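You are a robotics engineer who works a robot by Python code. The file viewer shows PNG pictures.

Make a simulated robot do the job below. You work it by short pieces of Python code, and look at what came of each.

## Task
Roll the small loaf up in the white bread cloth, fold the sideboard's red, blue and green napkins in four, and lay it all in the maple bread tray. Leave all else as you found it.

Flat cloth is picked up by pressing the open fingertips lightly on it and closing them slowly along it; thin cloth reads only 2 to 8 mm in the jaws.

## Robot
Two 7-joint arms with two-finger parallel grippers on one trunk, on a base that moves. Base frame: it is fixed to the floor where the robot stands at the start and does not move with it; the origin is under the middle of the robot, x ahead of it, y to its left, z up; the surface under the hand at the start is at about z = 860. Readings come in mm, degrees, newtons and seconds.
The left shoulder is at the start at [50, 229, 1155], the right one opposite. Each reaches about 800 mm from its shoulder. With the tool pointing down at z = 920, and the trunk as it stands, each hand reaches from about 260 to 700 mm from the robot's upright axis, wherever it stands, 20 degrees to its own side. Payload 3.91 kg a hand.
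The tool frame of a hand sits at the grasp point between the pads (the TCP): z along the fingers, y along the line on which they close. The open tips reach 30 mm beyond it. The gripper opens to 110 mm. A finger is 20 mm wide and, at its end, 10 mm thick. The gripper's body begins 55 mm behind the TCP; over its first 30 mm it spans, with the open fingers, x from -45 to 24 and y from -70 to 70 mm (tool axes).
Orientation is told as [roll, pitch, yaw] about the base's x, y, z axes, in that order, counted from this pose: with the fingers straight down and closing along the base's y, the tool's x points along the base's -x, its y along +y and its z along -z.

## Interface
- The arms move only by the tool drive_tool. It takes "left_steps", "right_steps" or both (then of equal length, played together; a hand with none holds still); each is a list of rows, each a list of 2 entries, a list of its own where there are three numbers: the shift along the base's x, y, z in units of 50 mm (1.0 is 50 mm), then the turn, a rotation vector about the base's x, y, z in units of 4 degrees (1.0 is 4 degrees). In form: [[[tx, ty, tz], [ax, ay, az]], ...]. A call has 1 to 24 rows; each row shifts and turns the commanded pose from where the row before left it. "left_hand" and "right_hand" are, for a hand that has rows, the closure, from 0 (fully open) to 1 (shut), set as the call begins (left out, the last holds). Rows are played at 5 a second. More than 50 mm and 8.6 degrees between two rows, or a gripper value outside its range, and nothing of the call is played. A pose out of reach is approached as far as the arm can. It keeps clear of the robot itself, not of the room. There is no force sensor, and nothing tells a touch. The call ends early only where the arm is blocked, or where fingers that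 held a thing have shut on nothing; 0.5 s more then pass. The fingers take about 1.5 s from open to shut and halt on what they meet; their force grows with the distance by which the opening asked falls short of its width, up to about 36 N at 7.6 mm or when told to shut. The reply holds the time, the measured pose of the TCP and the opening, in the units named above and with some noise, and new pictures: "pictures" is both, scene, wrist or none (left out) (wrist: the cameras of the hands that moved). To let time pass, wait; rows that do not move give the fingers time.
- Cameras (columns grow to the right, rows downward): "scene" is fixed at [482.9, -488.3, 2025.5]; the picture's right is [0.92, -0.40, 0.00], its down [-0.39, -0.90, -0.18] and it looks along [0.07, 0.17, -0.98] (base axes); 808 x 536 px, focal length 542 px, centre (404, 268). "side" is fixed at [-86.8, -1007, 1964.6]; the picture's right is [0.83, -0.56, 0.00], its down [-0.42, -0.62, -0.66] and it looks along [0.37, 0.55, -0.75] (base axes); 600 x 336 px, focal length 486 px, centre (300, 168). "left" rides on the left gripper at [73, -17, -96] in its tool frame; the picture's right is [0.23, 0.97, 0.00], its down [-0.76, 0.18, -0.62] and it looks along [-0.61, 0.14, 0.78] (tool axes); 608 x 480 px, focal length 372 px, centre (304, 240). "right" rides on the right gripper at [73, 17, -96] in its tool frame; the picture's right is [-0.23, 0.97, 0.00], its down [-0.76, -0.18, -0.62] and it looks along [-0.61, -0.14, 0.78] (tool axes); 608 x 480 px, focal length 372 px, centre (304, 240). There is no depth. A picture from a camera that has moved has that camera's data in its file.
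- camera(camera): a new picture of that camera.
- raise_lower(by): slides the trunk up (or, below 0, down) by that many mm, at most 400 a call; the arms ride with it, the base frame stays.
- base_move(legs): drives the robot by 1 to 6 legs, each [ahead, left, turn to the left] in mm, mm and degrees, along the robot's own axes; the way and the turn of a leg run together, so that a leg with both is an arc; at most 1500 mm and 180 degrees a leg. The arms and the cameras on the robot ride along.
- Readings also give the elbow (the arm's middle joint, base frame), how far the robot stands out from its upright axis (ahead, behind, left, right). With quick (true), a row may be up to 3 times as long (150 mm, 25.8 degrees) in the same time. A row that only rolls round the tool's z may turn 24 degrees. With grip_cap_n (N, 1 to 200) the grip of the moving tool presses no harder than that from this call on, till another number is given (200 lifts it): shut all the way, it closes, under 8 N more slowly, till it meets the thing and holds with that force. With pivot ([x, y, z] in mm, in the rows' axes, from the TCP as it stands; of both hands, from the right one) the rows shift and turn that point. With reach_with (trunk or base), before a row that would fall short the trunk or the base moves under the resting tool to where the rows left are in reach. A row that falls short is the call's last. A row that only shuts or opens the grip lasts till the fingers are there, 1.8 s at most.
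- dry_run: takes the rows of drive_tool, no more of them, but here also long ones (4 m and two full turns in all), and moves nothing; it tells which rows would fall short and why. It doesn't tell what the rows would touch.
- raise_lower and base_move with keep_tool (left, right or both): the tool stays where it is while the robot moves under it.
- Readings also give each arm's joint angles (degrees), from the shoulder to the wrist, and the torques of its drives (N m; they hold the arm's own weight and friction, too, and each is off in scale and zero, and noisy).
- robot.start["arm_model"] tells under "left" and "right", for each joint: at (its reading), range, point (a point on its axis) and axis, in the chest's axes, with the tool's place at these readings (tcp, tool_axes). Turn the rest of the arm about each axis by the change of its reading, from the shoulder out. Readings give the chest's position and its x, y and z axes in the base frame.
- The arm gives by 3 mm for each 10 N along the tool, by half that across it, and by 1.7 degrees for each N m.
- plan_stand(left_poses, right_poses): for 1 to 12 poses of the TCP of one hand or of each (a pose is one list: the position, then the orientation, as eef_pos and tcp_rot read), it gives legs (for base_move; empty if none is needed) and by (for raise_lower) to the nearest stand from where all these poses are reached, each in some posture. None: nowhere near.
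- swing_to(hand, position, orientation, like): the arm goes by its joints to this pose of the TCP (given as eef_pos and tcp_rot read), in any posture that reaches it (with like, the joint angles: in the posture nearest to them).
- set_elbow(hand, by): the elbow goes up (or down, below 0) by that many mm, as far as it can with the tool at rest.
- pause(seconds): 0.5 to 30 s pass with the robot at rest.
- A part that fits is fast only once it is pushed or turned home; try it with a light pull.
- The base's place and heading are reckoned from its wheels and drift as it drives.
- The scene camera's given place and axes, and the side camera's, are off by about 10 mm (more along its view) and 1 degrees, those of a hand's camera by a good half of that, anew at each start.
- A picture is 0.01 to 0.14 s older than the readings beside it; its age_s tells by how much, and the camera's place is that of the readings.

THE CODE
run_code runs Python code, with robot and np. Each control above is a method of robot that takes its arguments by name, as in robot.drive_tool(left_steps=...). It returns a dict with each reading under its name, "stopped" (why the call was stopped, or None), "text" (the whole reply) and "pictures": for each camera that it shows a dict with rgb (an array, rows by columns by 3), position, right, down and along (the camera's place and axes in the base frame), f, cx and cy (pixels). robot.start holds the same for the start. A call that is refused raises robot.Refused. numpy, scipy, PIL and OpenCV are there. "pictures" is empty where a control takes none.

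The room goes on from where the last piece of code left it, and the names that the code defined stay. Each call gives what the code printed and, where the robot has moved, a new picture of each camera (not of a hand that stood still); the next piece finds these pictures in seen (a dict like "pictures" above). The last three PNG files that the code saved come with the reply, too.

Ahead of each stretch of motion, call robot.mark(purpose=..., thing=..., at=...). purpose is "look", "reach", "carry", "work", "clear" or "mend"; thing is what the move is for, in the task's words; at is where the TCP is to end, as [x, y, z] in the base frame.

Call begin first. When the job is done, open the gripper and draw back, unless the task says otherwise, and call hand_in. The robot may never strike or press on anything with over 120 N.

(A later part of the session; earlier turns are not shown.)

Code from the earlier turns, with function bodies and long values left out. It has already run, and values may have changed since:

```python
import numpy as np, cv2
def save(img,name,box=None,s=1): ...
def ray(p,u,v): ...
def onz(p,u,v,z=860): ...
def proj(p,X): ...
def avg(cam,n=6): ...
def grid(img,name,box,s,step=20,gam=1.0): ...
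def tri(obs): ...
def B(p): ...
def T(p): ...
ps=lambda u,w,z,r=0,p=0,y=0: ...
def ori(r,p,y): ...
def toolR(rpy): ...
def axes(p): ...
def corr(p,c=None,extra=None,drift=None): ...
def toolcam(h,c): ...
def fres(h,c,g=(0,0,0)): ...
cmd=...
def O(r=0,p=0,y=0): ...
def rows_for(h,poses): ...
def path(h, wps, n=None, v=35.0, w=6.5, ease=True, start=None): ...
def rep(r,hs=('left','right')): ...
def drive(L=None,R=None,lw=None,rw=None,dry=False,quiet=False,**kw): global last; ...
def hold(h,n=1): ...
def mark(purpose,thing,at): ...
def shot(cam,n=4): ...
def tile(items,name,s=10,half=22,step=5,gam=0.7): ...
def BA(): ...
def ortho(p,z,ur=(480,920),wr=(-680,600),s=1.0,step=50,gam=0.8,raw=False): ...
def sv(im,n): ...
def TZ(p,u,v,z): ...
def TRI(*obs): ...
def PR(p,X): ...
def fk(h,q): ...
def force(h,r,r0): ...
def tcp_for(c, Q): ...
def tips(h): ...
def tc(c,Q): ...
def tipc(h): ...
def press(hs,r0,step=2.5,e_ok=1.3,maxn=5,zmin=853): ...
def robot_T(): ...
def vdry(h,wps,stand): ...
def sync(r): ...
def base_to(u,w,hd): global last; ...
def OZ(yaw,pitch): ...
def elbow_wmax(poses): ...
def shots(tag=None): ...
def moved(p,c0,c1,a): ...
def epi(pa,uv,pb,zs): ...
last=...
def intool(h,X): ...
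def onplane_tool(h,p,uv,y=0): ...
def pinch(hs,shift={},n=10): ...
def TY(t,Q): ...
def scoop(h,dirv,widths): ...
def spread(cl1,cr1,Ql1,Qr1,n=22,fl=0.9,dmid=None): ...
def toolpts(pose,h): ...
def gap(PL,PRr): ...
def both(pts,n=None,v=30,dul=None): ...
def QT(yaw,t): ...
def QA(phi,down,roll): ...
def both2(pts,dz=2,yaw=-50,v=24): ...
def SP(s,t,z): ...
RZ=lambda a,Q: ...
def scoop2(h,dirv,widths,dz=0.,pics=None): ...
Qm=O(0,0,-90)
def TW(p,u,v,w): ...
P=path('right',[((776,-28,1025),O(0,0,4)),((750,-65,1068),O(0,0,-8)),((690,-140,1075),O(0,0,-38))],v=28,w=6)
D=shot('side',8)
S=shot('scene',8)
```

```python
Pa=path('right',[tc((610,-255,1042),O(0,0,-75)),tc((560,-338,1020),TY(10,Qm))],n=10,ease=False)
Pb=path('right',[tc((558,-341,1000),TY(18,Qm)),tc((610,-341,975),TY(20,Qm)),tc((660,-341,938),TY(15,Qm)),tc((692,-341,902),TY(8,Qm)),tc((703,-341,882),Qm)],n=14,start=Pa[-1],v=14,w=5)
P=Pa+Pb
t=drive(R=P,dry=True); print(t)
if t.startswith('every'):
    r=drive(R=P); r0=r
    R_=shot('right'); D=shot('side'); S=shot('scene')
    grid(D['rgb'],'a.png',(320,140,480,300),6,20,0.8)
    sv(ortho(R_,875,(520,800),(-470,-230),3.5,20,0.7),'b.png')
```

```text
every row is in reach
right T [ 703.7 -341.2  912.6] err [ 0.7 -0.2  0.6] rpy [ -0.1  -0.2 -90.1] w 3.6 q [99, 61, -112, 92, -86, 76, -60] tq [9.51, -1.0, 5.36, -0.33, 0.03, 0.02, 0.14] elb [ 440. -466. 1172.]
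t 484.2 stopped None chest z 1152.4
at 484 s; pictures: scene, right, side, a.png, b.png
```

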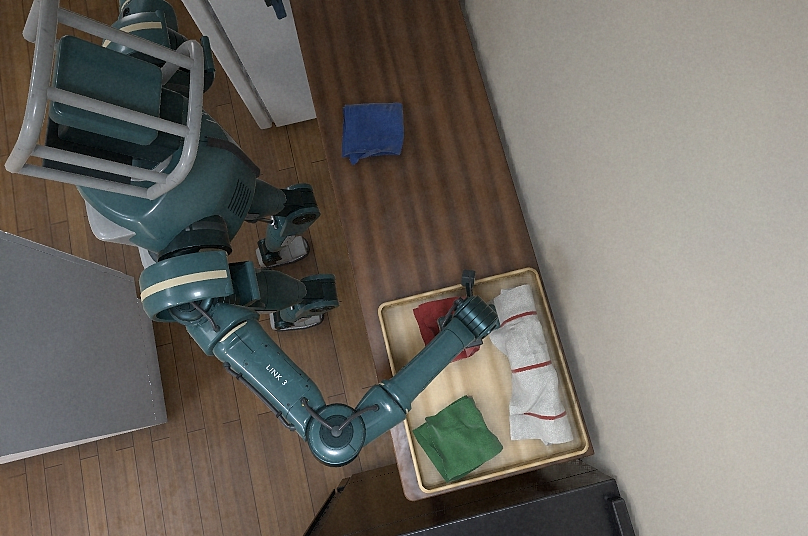

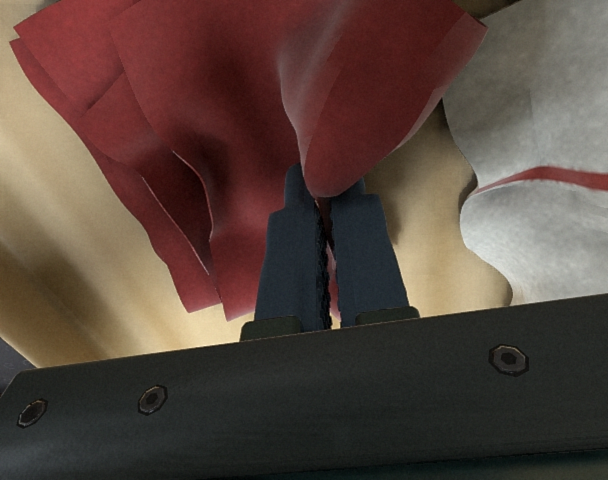

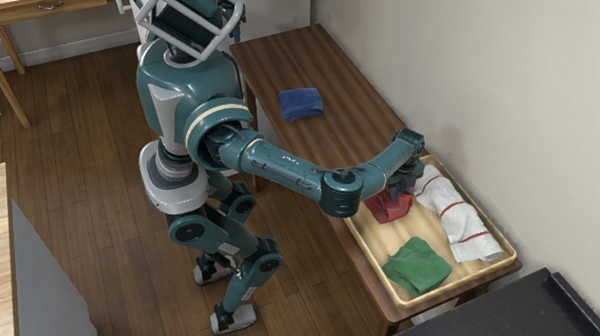

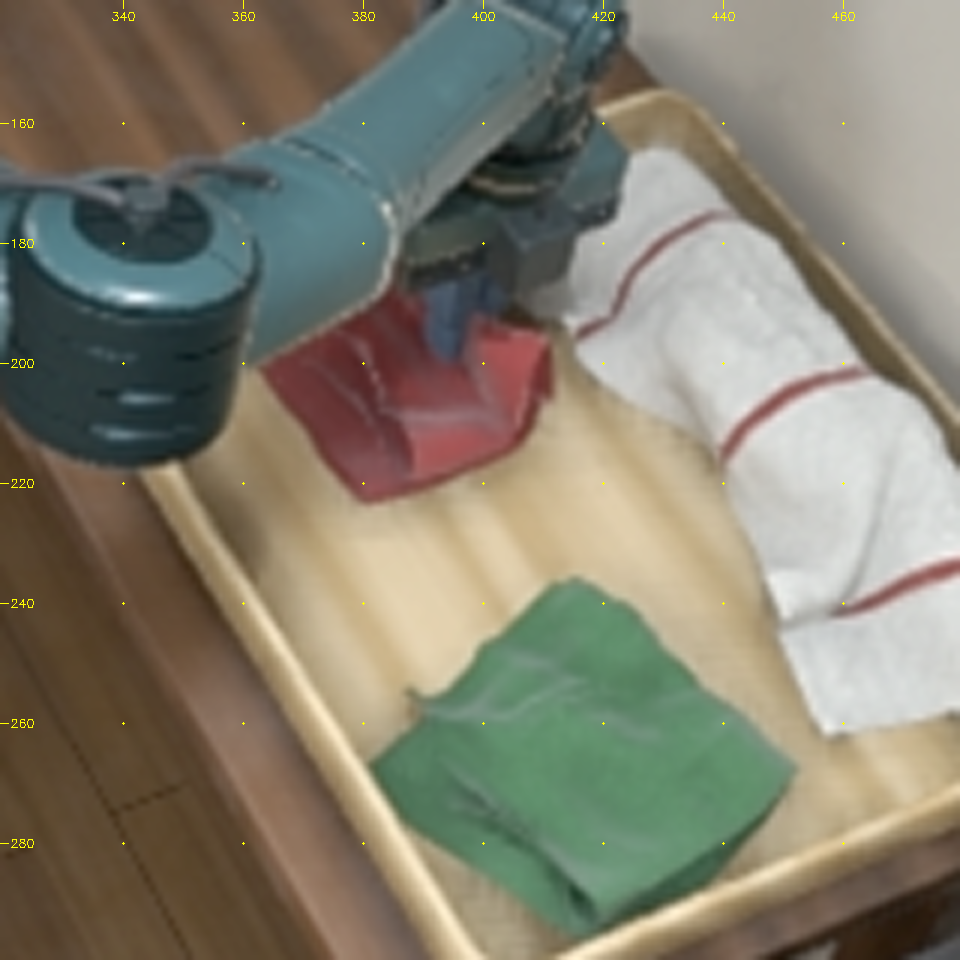

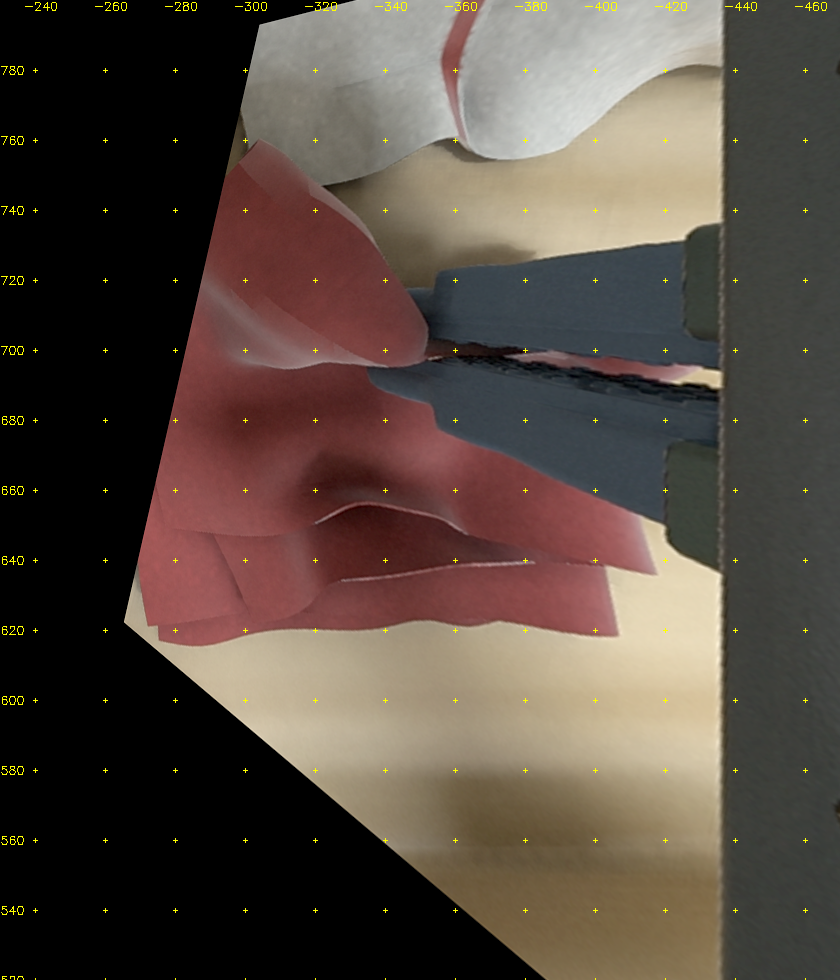

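```python
Qi=TY(-1.2,Qm)
r=drive(R=path('right',[tc((702,-341,876),Qi)],n=2),quiet=True); r0=r
r=press(['right'],r0,step=2.0,e_ok=1.5,maxn=4,zmin=868)
mark('clear','red napkin',(675,-341,960))
p=cmd['right'][0].copy()
r=drive(R=path('right',[(p+[-8,0,0],None)],n=2,ease=False),rw=28,grip_cap_n=200); print(force('right',r,r0))
R1=shot('right',2)
sv(ortho(R1,875,(520,800),(-470,-230),3.5,20,0.7),'b.png')
```

```text
right tip z 874.0 F [-3.2 -0.   2.7] err [1.3 0.6 5.9]
right T [ 694.4 -341.5  904.2] err [ 1.  -0.5  0.2] rpy [  1.1   0.2 -90. ] w 27.6 q [99, 63, -112, 95, -88, 74, -59] tq [9.57, -0.54, 5.44, 0.53, -0.01, -0.08, 0.24] elb [ 431. -473. 1168.]
t 486.3 stopped None chest z 1152.2
[ 0.20508445 -0.24065387 -7.69580428]
at 486 s; pictures: scene, right, side, b.png
```

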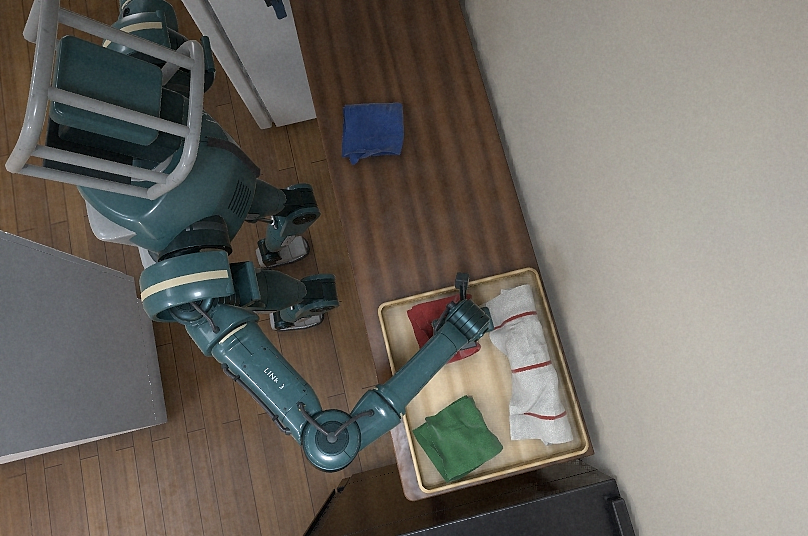

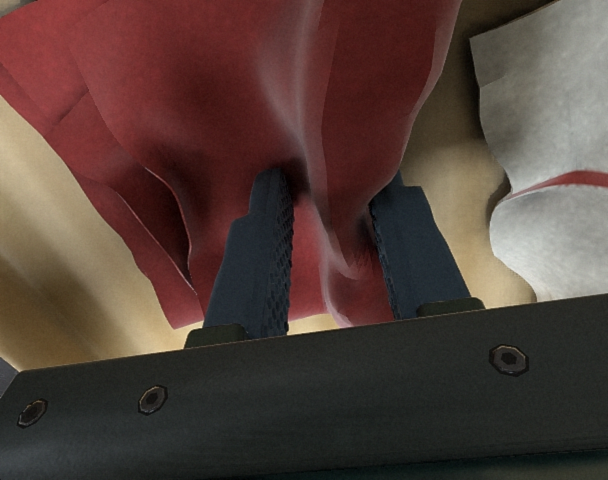

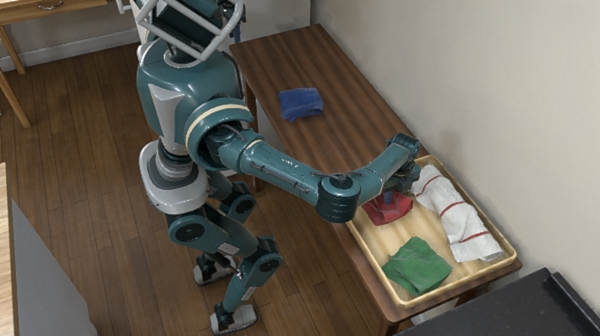

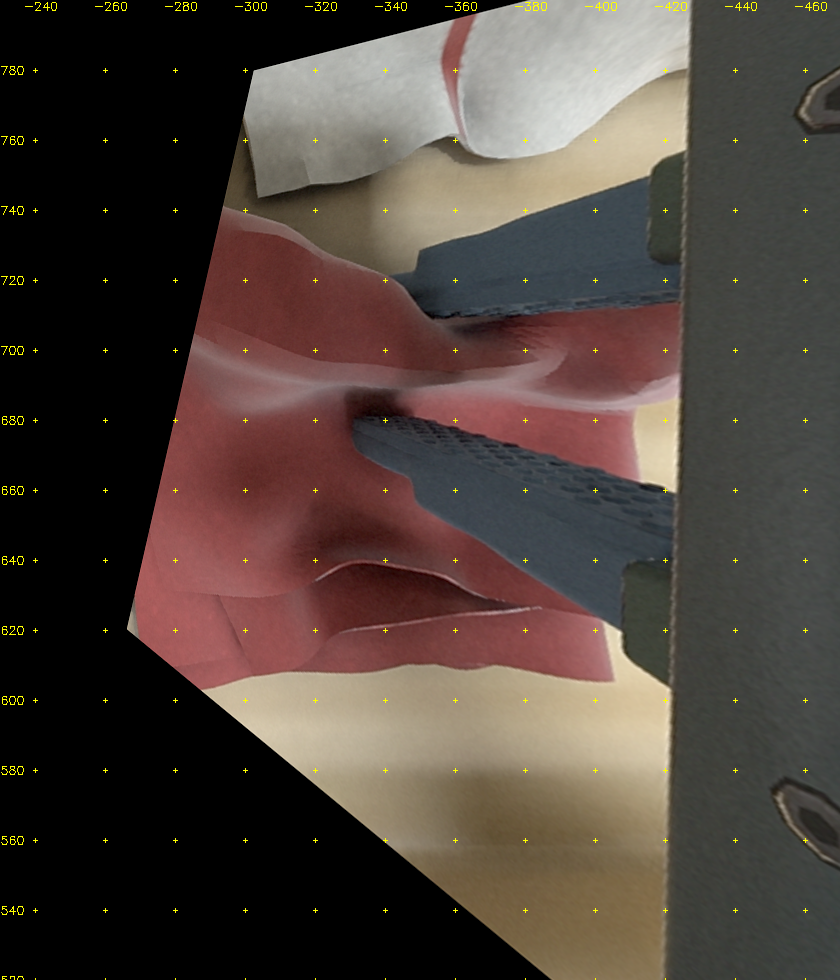

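```python
r0=r
r=press(['right'],r0,step=2.0,e_ok=0.9,maxn=3,zmin=868)
p=cmd['right'][0].copy()
r=drive(R=path('right',[(p+[-11,0,0],None)],n=3,ease=False),rw=64,grip_cap_n=200); print(force('right',r,r0))
R1=shot('right',2); D=shot('side')
sv(ortho(R1,875,(520,800),(-470,-230),3.5,20,0.7),'b.png')
grid(D['rgb'],'a.png',(320,140,480,300),6,20,0.8)
```

```text
right tip z 872.0 F [-2.1 -1.   3.8] err [ 1.  -0.4  1. ]
right T [ 683.6 -342.   903.2] err [ 1.2 -1.   1.2] rpy [  1.1   0.1 -90. ] w 63.4 q [99, 65, -112, 97, -88, 74, -58] tq [8.77, -0.73, 4.64, 0.49, 0.08, 0.1, 0.19] elb [ 421. -477. 1168.]
t 487.7 stopped None chest z 1152.3
[ 0.00245865 -0.1609392   2.17854673]
at 488 s; pictures: scene, right, side, b.png, a.png
```

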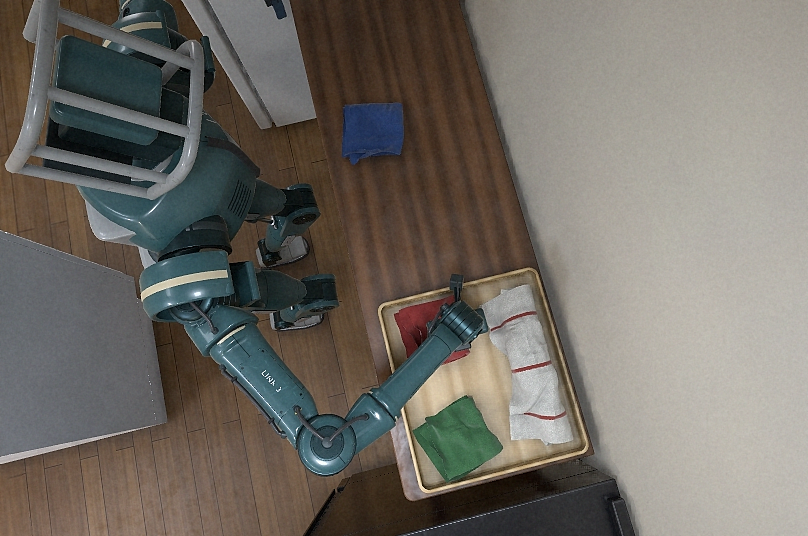

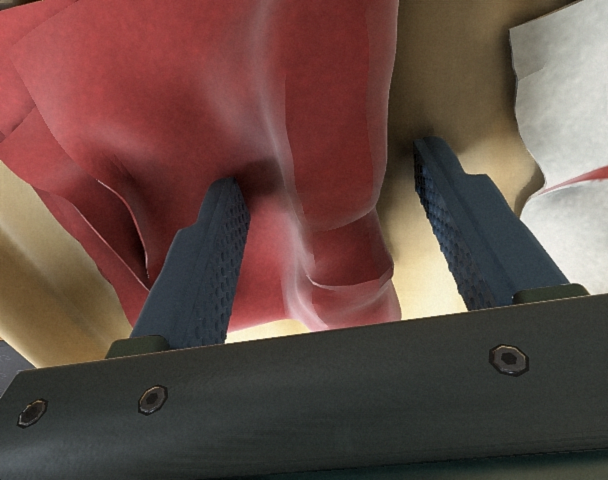

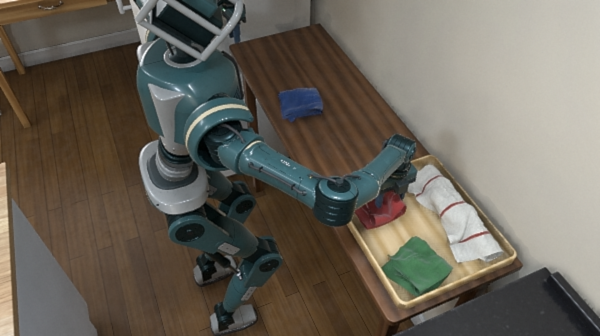

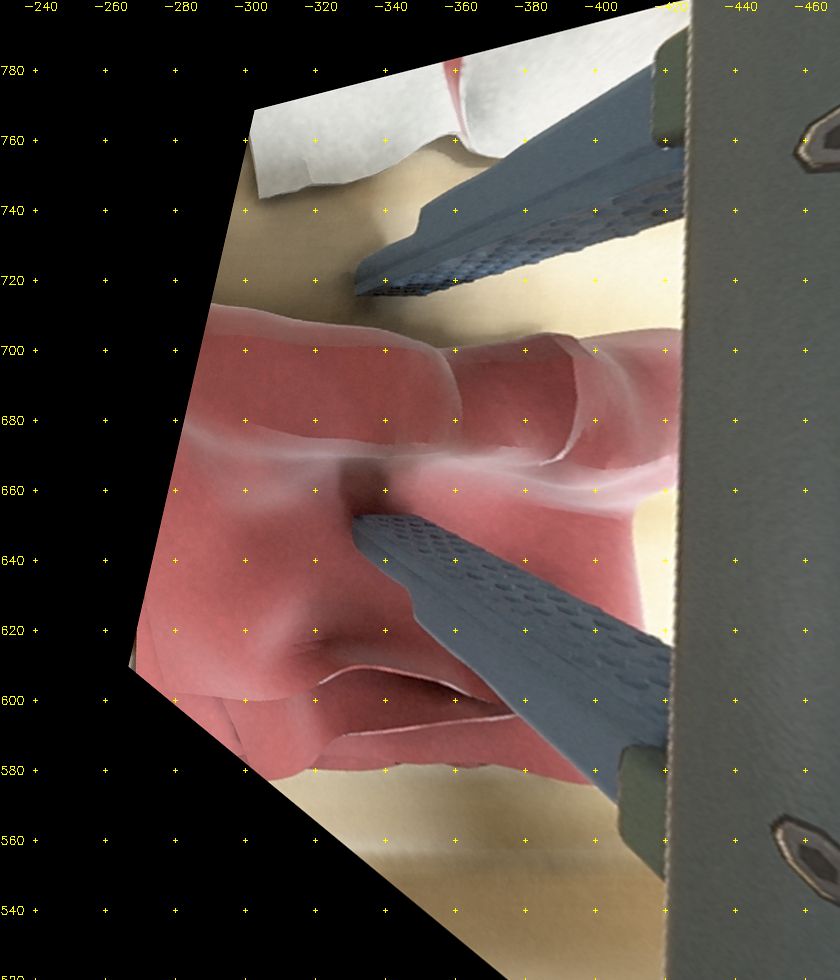

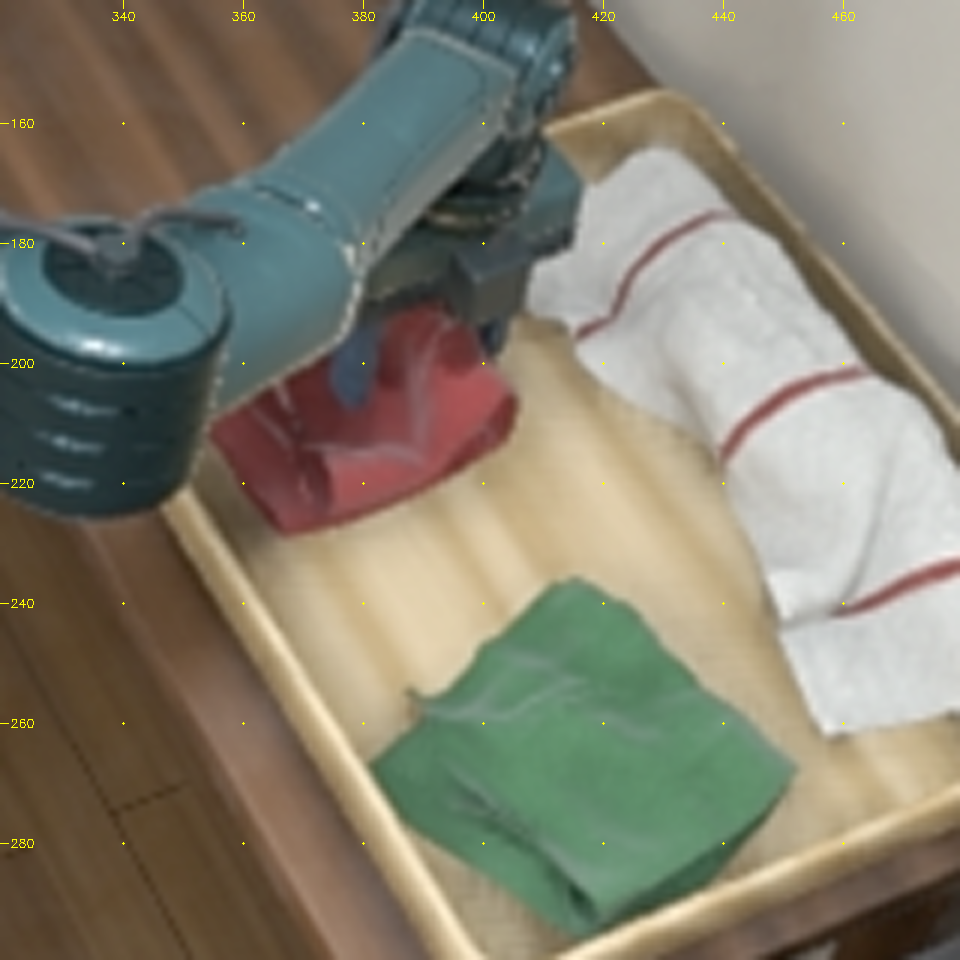

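```python
r=drive(R=path('right',[((682,-341,930),Qm),((675,-300,965),None)],n=6))
R_=shot('right',6); D=shot('side',8); S=shot('scene',6)
grid(R_['rgb'],'a.png',(120,60,520,340),2.8,20,0.6)
grid(D['rgb'],'b.png',(340,160,430,240),11,10,0.8)
```

```text
right T [ 675.9 -300.7  965.3] err [ 0.9 -0.7  0.3] rpy [  0.1  -0.3 -90. ] w 63.6 q [104, 62, -108, 103, -85, 84, -51] tq [9.79, -1.99, 5.69, 0.15, 0.15, 0.03, 0.18] elb [ 430. -470. 1186.]
t 489.2 stopped None chest z 1152.3
at 489 s; pictures: scene, right, side, a.png, b.png
```

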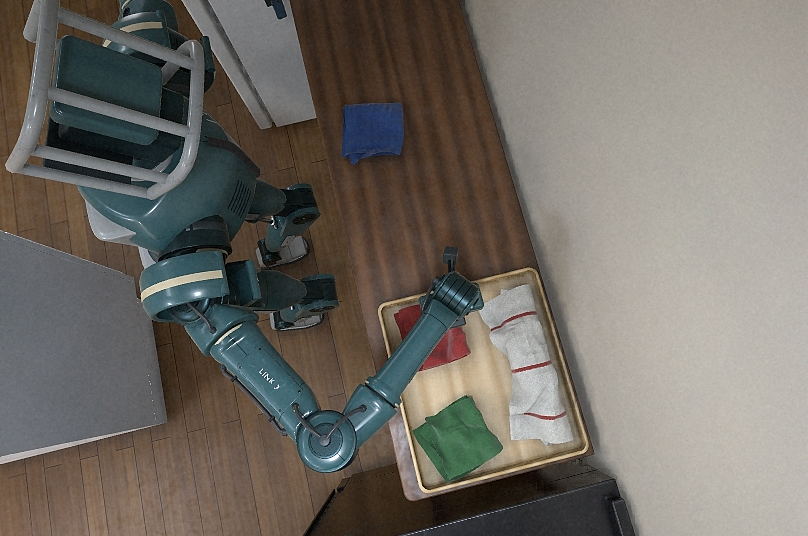

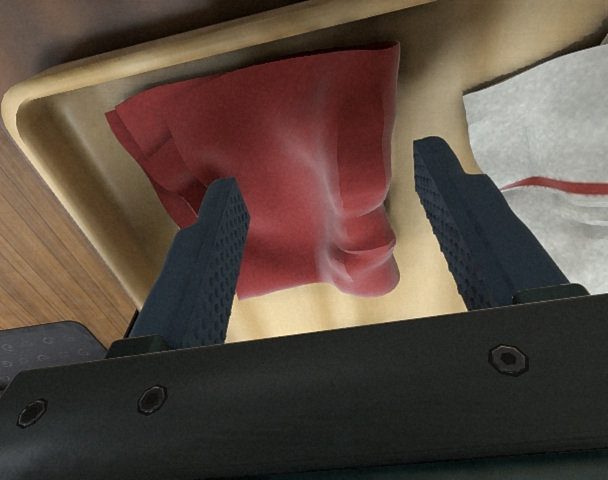

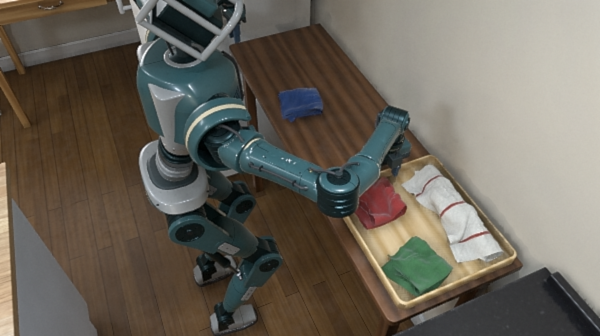

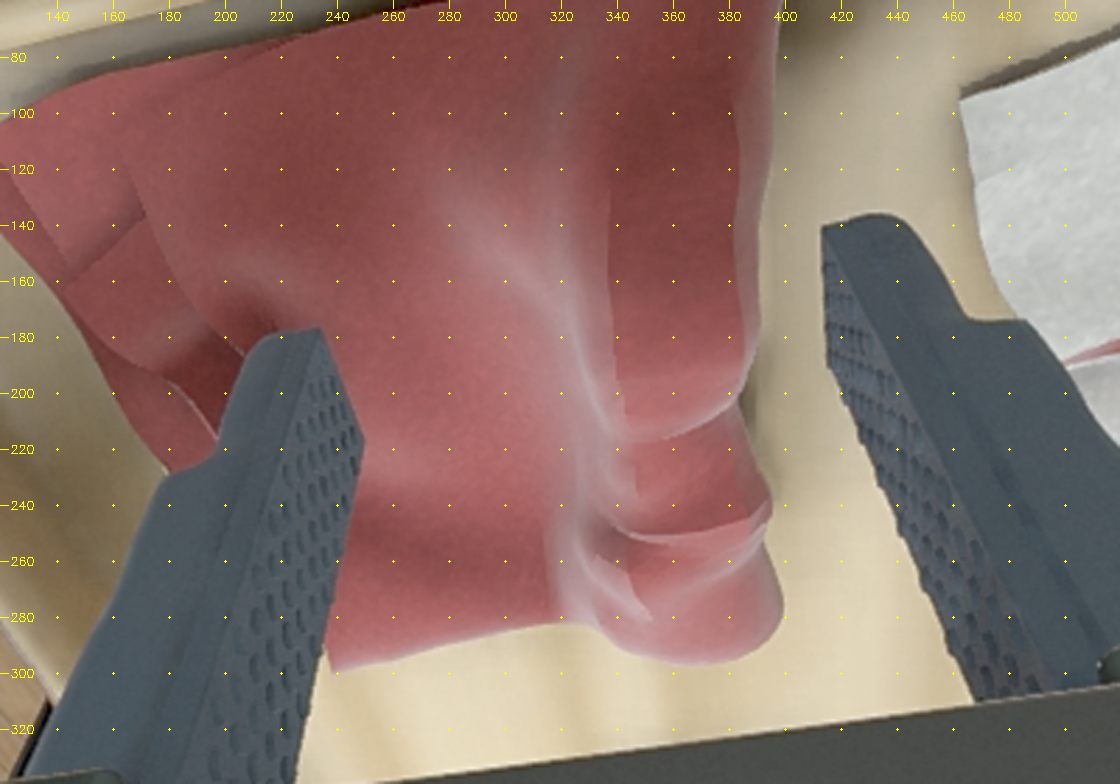

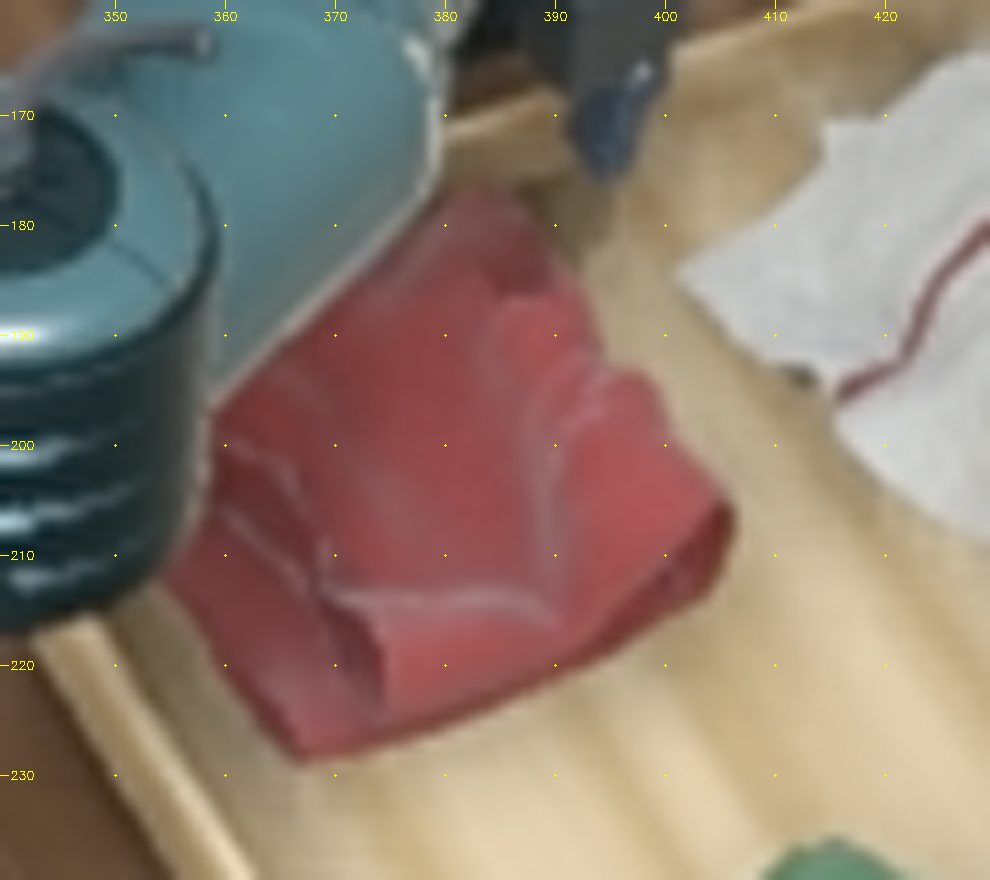

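```python
print('kink',TRI((R_,(392,243)),(D,(396,193))),TRI((R_,(392,243)),(R1,(392,277))))
print('bulge',TRI((R_,(386,198)),(R1,(378,203))), TRI((R_,(386,198)),(D,(389,186))))
print('bulge front',TRI((R_,(341,214)),(R1,(303,228))))
print('kink front',TRI((R_,(340,249)),(R1,(312,282))))
print('corner',TRI((R_,(395,285)),(D,(406,205))))
sv(ortho(R_,876,(550,770),(-440,-240),4.5,20,0.6),'a.png')
grid(R_['rgb'],'b.png',(300,20,420,120),8,10,0.5)
```

```text
kink (array([ 697.1, -351.8,  914.1]), [array([-6.1, -1.7]), array([ 1.1, -0.3])]) (array([ 699. , -349.7,  918.5]), [array([-0.8,  0.1]), array([ 1.4, -0.2])])
bulge (array([ 683.3, -228.7, 1057.9]), [array([2.2, 4.3]), array([-0.1, -0.2])]) (array([ 694.1, -323.5,  914.9]), [array([-12. ,  -3.1]), array([ 1.9, -0.5])])
bulge front (array([ 678.5, -326.1,  920.5]), [array([-0.1, -0.5]), array([0.3, 0.9])])
kink front (array([ 673.8, -360.7,  903.9]), [array([0.1, 0.1]), array([-0.2, -0.1])])
corner (array([ 701. , -393.1,  905.7]), [array([1.3, 0.4]), array([-0.3,  0.1])])
at 489 s; pictures: a.png, b.png
```

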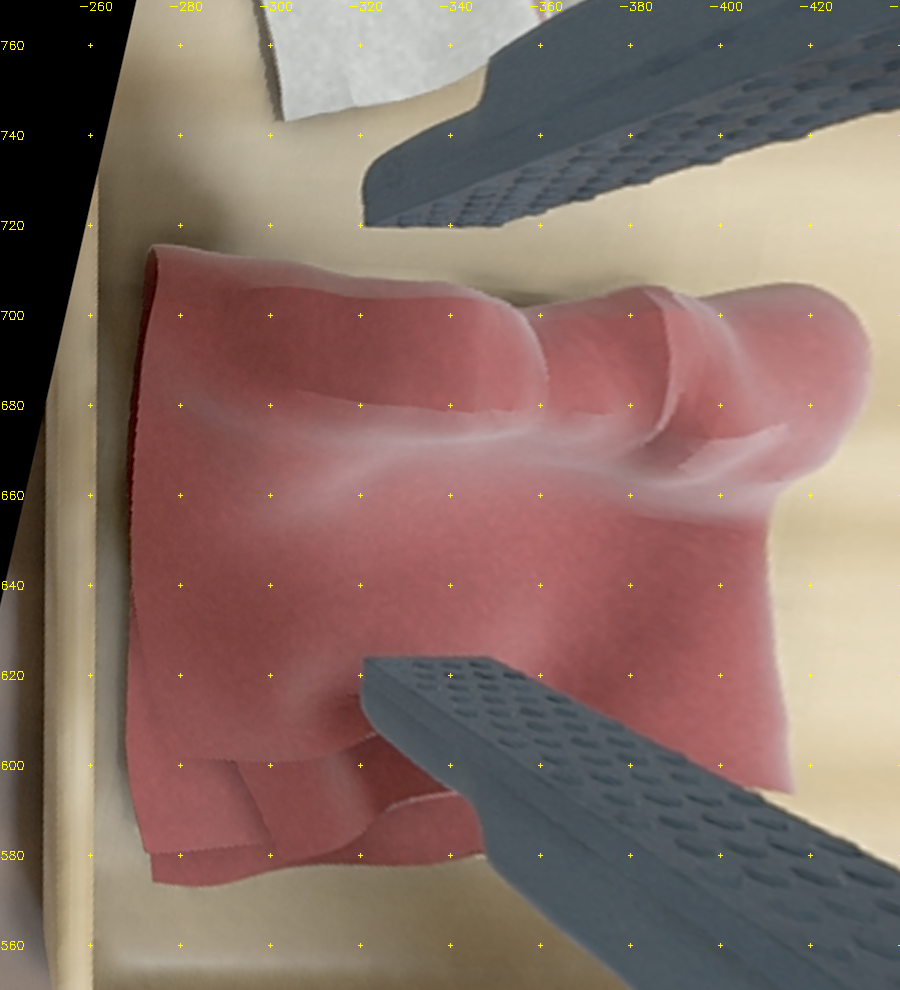

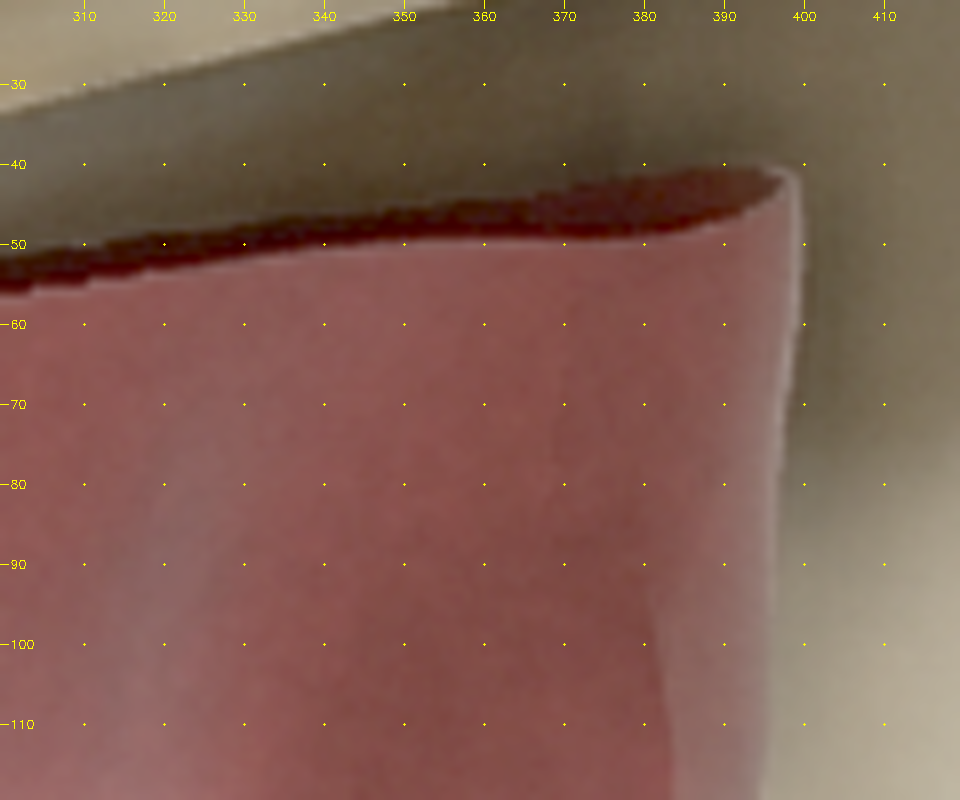

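```python
mark('mend','red napkin',(682,-345,902))
Qi=TY(-3,Qm)
r=drive(R=path('right',[tc((655,-335,932),Qi),tc((648,-345,900),Qi),tc((648,-345,877),Qi)],n=7),rw=8); r0=r
r=press(['right'],r0,step=2.0,e_ok=0.9,maxn=4,zmin=868)
pics=[shot('right',1)['rgb'][:340,60:560]]
p=cmd['right'][0].copy(); w0=last['right_gripper_width']
for w in(38,72):
    r=drive(R=path('right',[(p+[(w-w0)/2,0,(w-w0)/2*0.052],None)],n=2,ease=False),rw=w,quiet=True); print(w,force('right',r,r0).round(1),(T(r['right_eef_pos'])-cmd['right'][0]).round(1))
    pics.append(shot('right',1)['rgb'][:340,60:560])
sv(np.hstack(pics),'a.png')
D=shot('side'); grid(D['rgb'],'b.png',(340,160,430,240),11,10,0.8)
```

```text
right T [ 647.6 -345.7  906.3] err [ 1.1 -0.7 -0.7] rpy [  2.9   0.2 -90. ] w 8.9 q [99, 72, -111, 107, -93, 74, -55] tq [8.03, -1.08, 5.6, 0.92, 0.07, -0.04, 0.18] elb [ 386. -494. 1165.]
t 491.6 stopped None chest z 1155.5
right tip z 875.0 F [-1.4 -0.3  1.3] err [ 1.1 -0.7 -0.2]
right tip z 873.0 F [-1.4  0.2  1.8] err [ 1.  -0.7  0.1]
right tip z 871.0 F [-2.7 -0.4  6. ] err [ 1.1 -0.7  1.8]
38 [-2.9 -0.1  4.8] [ 1.2 -0.5  2. ]
72 [-1.7  1.   3.3] [ 0.9 -0.3  1.9]
at 495 s; pictures: scene, right, side, a.png, b.png
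```

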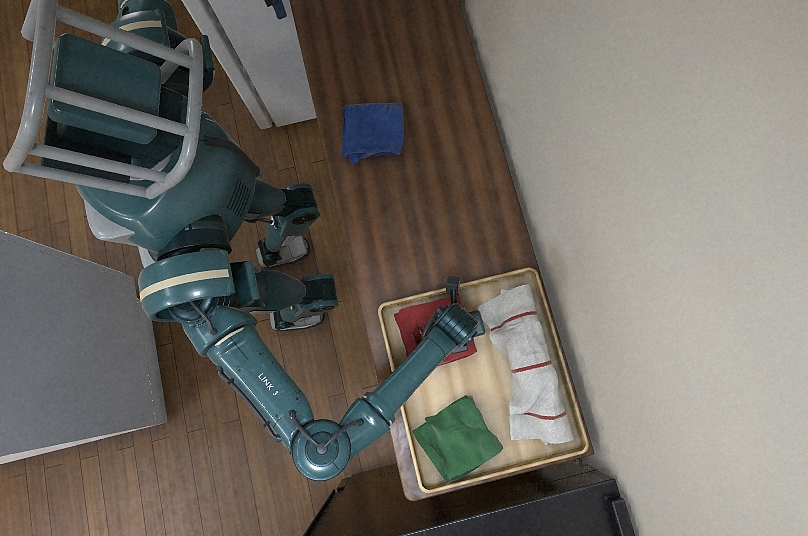

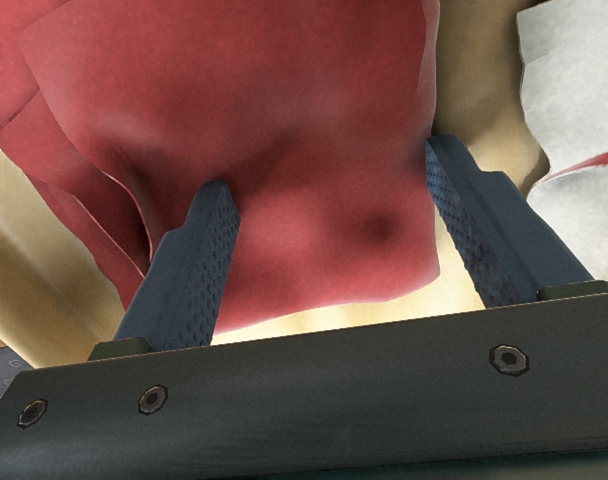

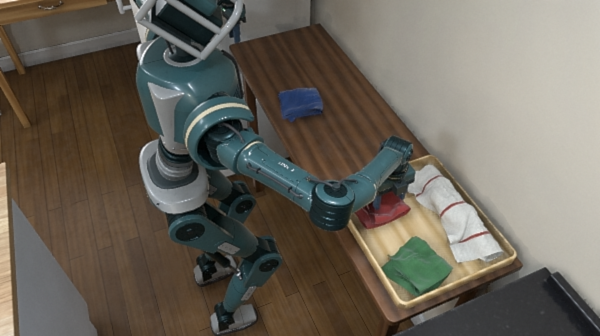

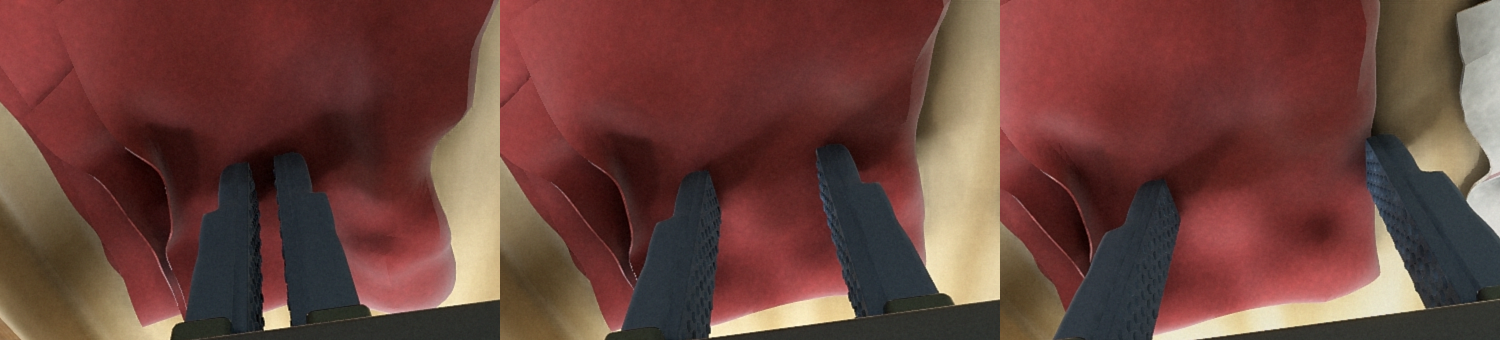

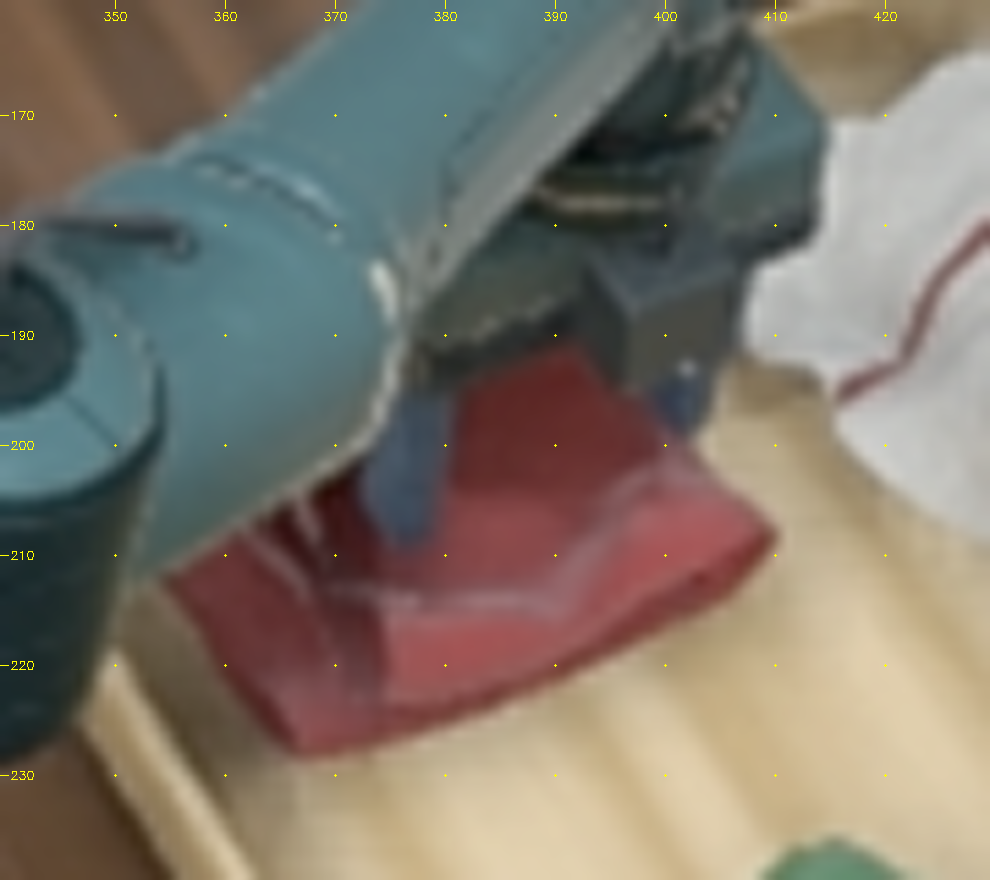

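```python
p=cmd['right'][0].copy()
r=drive(R=path('right',[(p+[0,0,22],None)],n=2),quiet=True)
mark('mend','green napkin',(612,-505,902))
r=drive(R=path('right',[((660,-400,955),Qm),((622,-492,945),O(0,0,-80))],n=8),rw=8)
R_=shot('right',6); D=shot('side',8); S=shot('scene',6)
sv(ortho(R_,880,(530,730),(-620,-440),5,20,0.6),'a.png')
grid(D['rgb'],'b.png',(330,160,470,305),7,10,0.8)
sv(ortho(S,876,(520,780),(-660,-240),2.6,20,0.8),'c.png')
```

```text
right T [ 622.4 -492.9  944.5] err [ 0.4 -0.9 -0.5] rpy [  0.   -0.2 -80.1] w 9.1 q [104, 84, -109, 92, -89, 85, -92] tq [6.98, -3.03, 5.8, 0.7, 0.0, 0.1, 0.24] elb [ 323. -511. 1160.]
t 497.9 stopped None chest z 1154.4
at 498 s; pictures: scene, right, side, a.png, b.png, c.png
```

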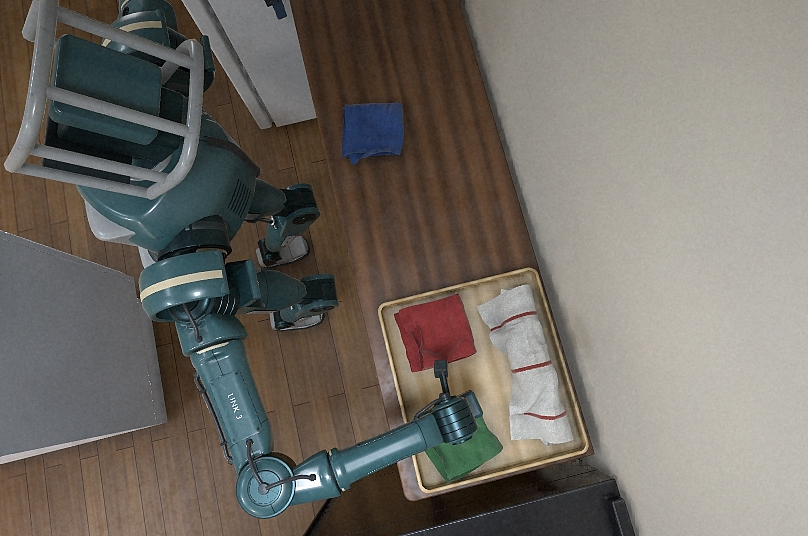

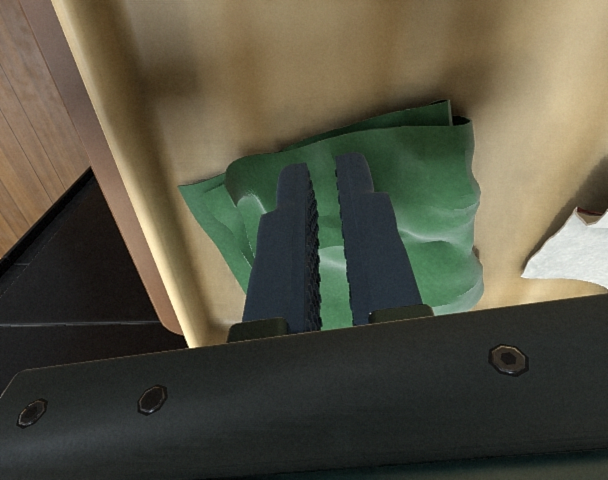

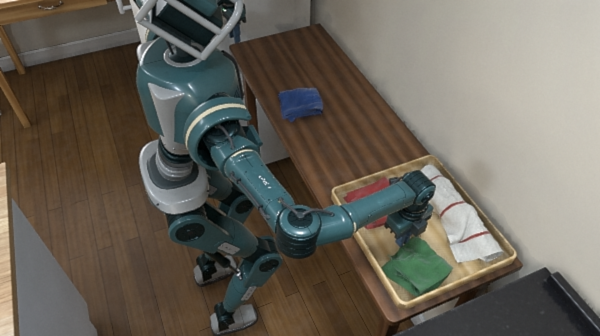

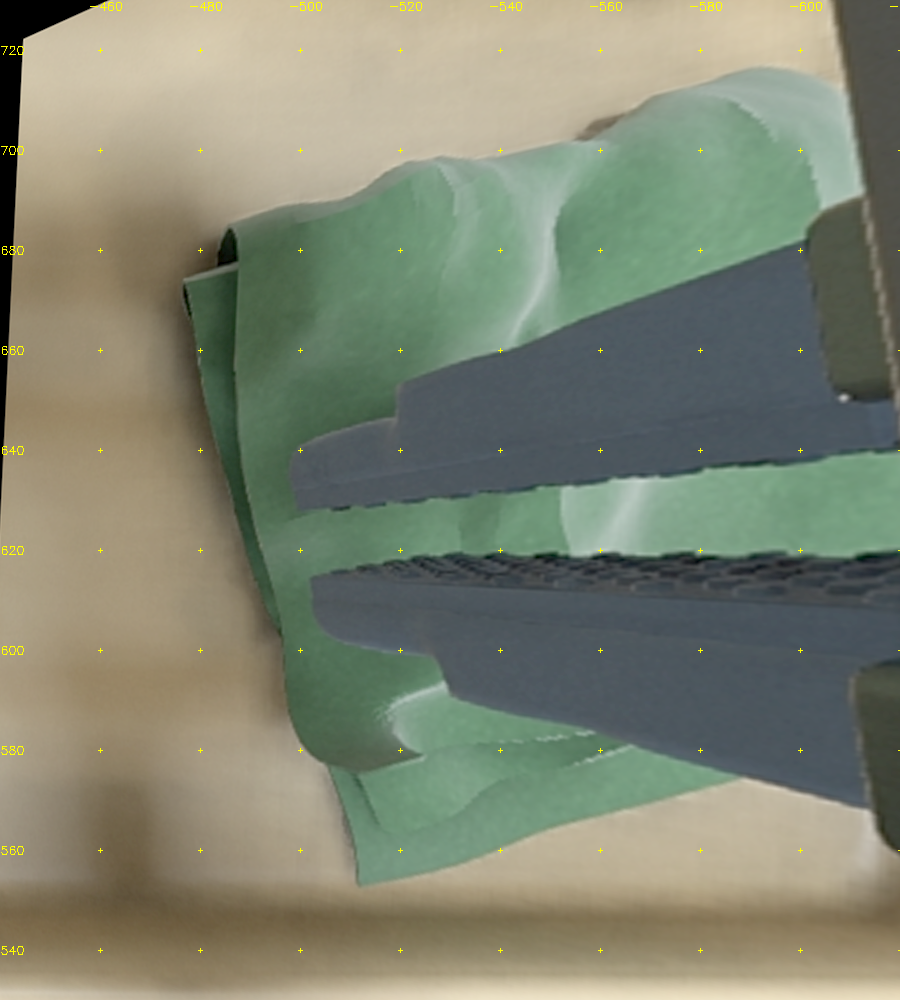

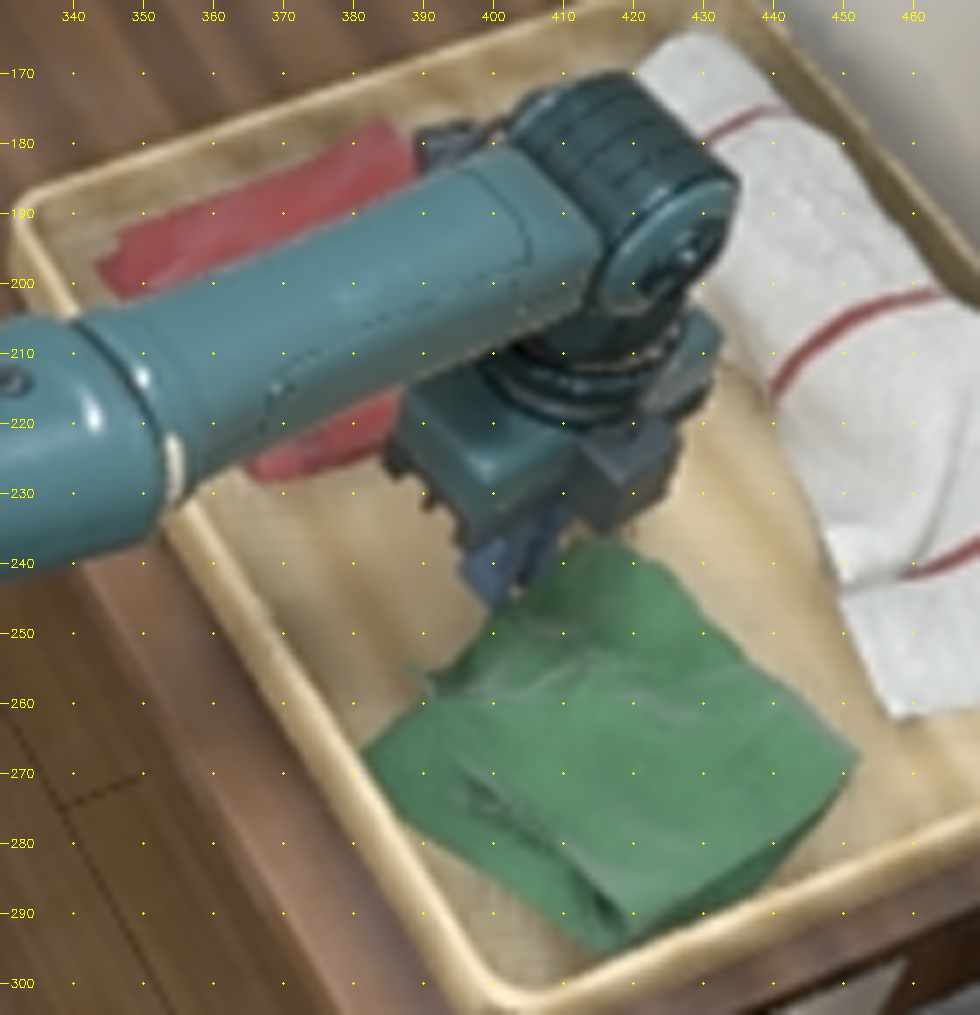

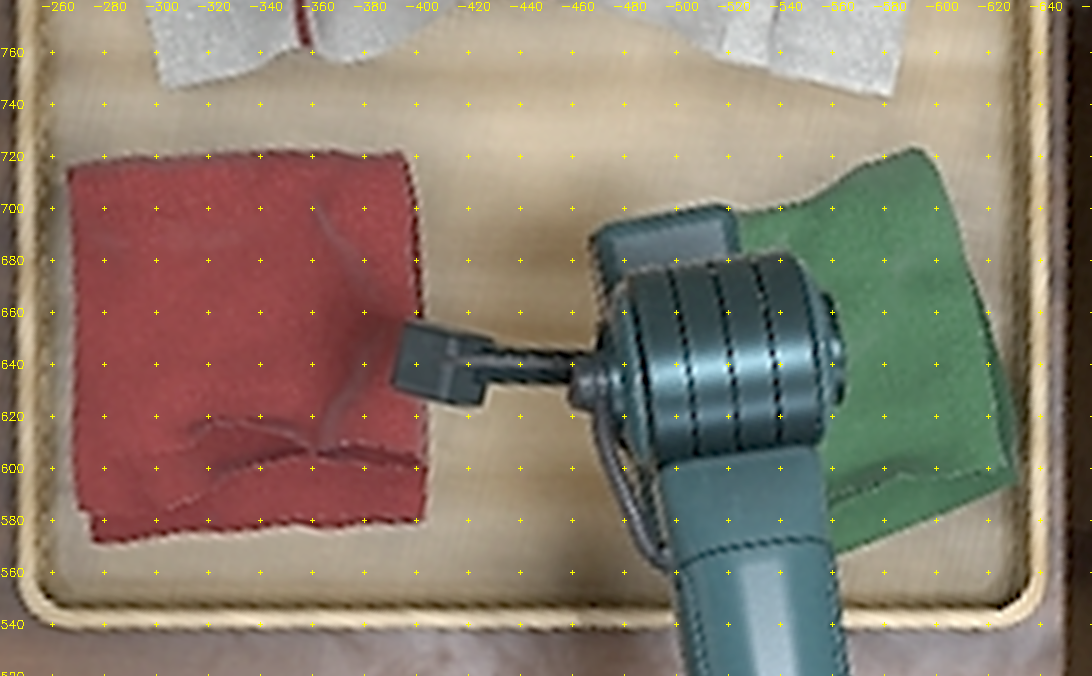

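```python
Qi=RZ(10,TY(3,Qm)); dv=np.array([-np.cos(np.radians(10)),-np.sin(np.radians(10)),0.052])
r=drive(R=path('right',[tc((612,-506,895),Qi),tc((612,-506,876),Qi)],n=4)); r0=r
r=press(['right'],r0,step=2.0,e_ok=0.9,maxn=4,zmin=868)
pics=[shot('right',1)['rgb'][:340,60:560]]
p=cmd['right'][0].copy(); w0=last['right_gripper_width']
r=drive(R=path('right',[(p+dv*(47-w0)/2,None)],n=3,ease=False),rw=47,quiet=True); print(force('right',r,r0).round(1),(T(r['right_eef_pos'])-cmd['right'][0]).round(1))
pics.append(shot('right',1)['rgb'][:340,60:560])
sv(np.hstack(pics),'a.png')
D=shot('side'); grid(D['rgb'],'b.png',(370,215,470,305),10,10,0.8)
```

```text
right T [ 614.6 -506.7  905.6] err [ 1.1 -0.9 -0.4] rpy [ -3.1   0.  -80.1] w 7.7 q [99, 83, -111, 88, -89, 81, -95] tq [6.99, -2.23, 5.7, 0.19, 0.12, 0.12, 0.18] elb [ 331. -510. 1156.]
t 499.2 stopped None chest z 1154.4
right tip z 874.0 F [-0.6  0.3  3.3] err [ 1.  -0.7  0.4]
right tip z 872.0 F [-0.5 -0.4  6. ] err [ 1.  -0.6  2. ]
[ 4.6 -0.7  3.5] [2.5 0.5 1.6]
at 501 s; pictures: scene, right, side, a.png, b.png
```

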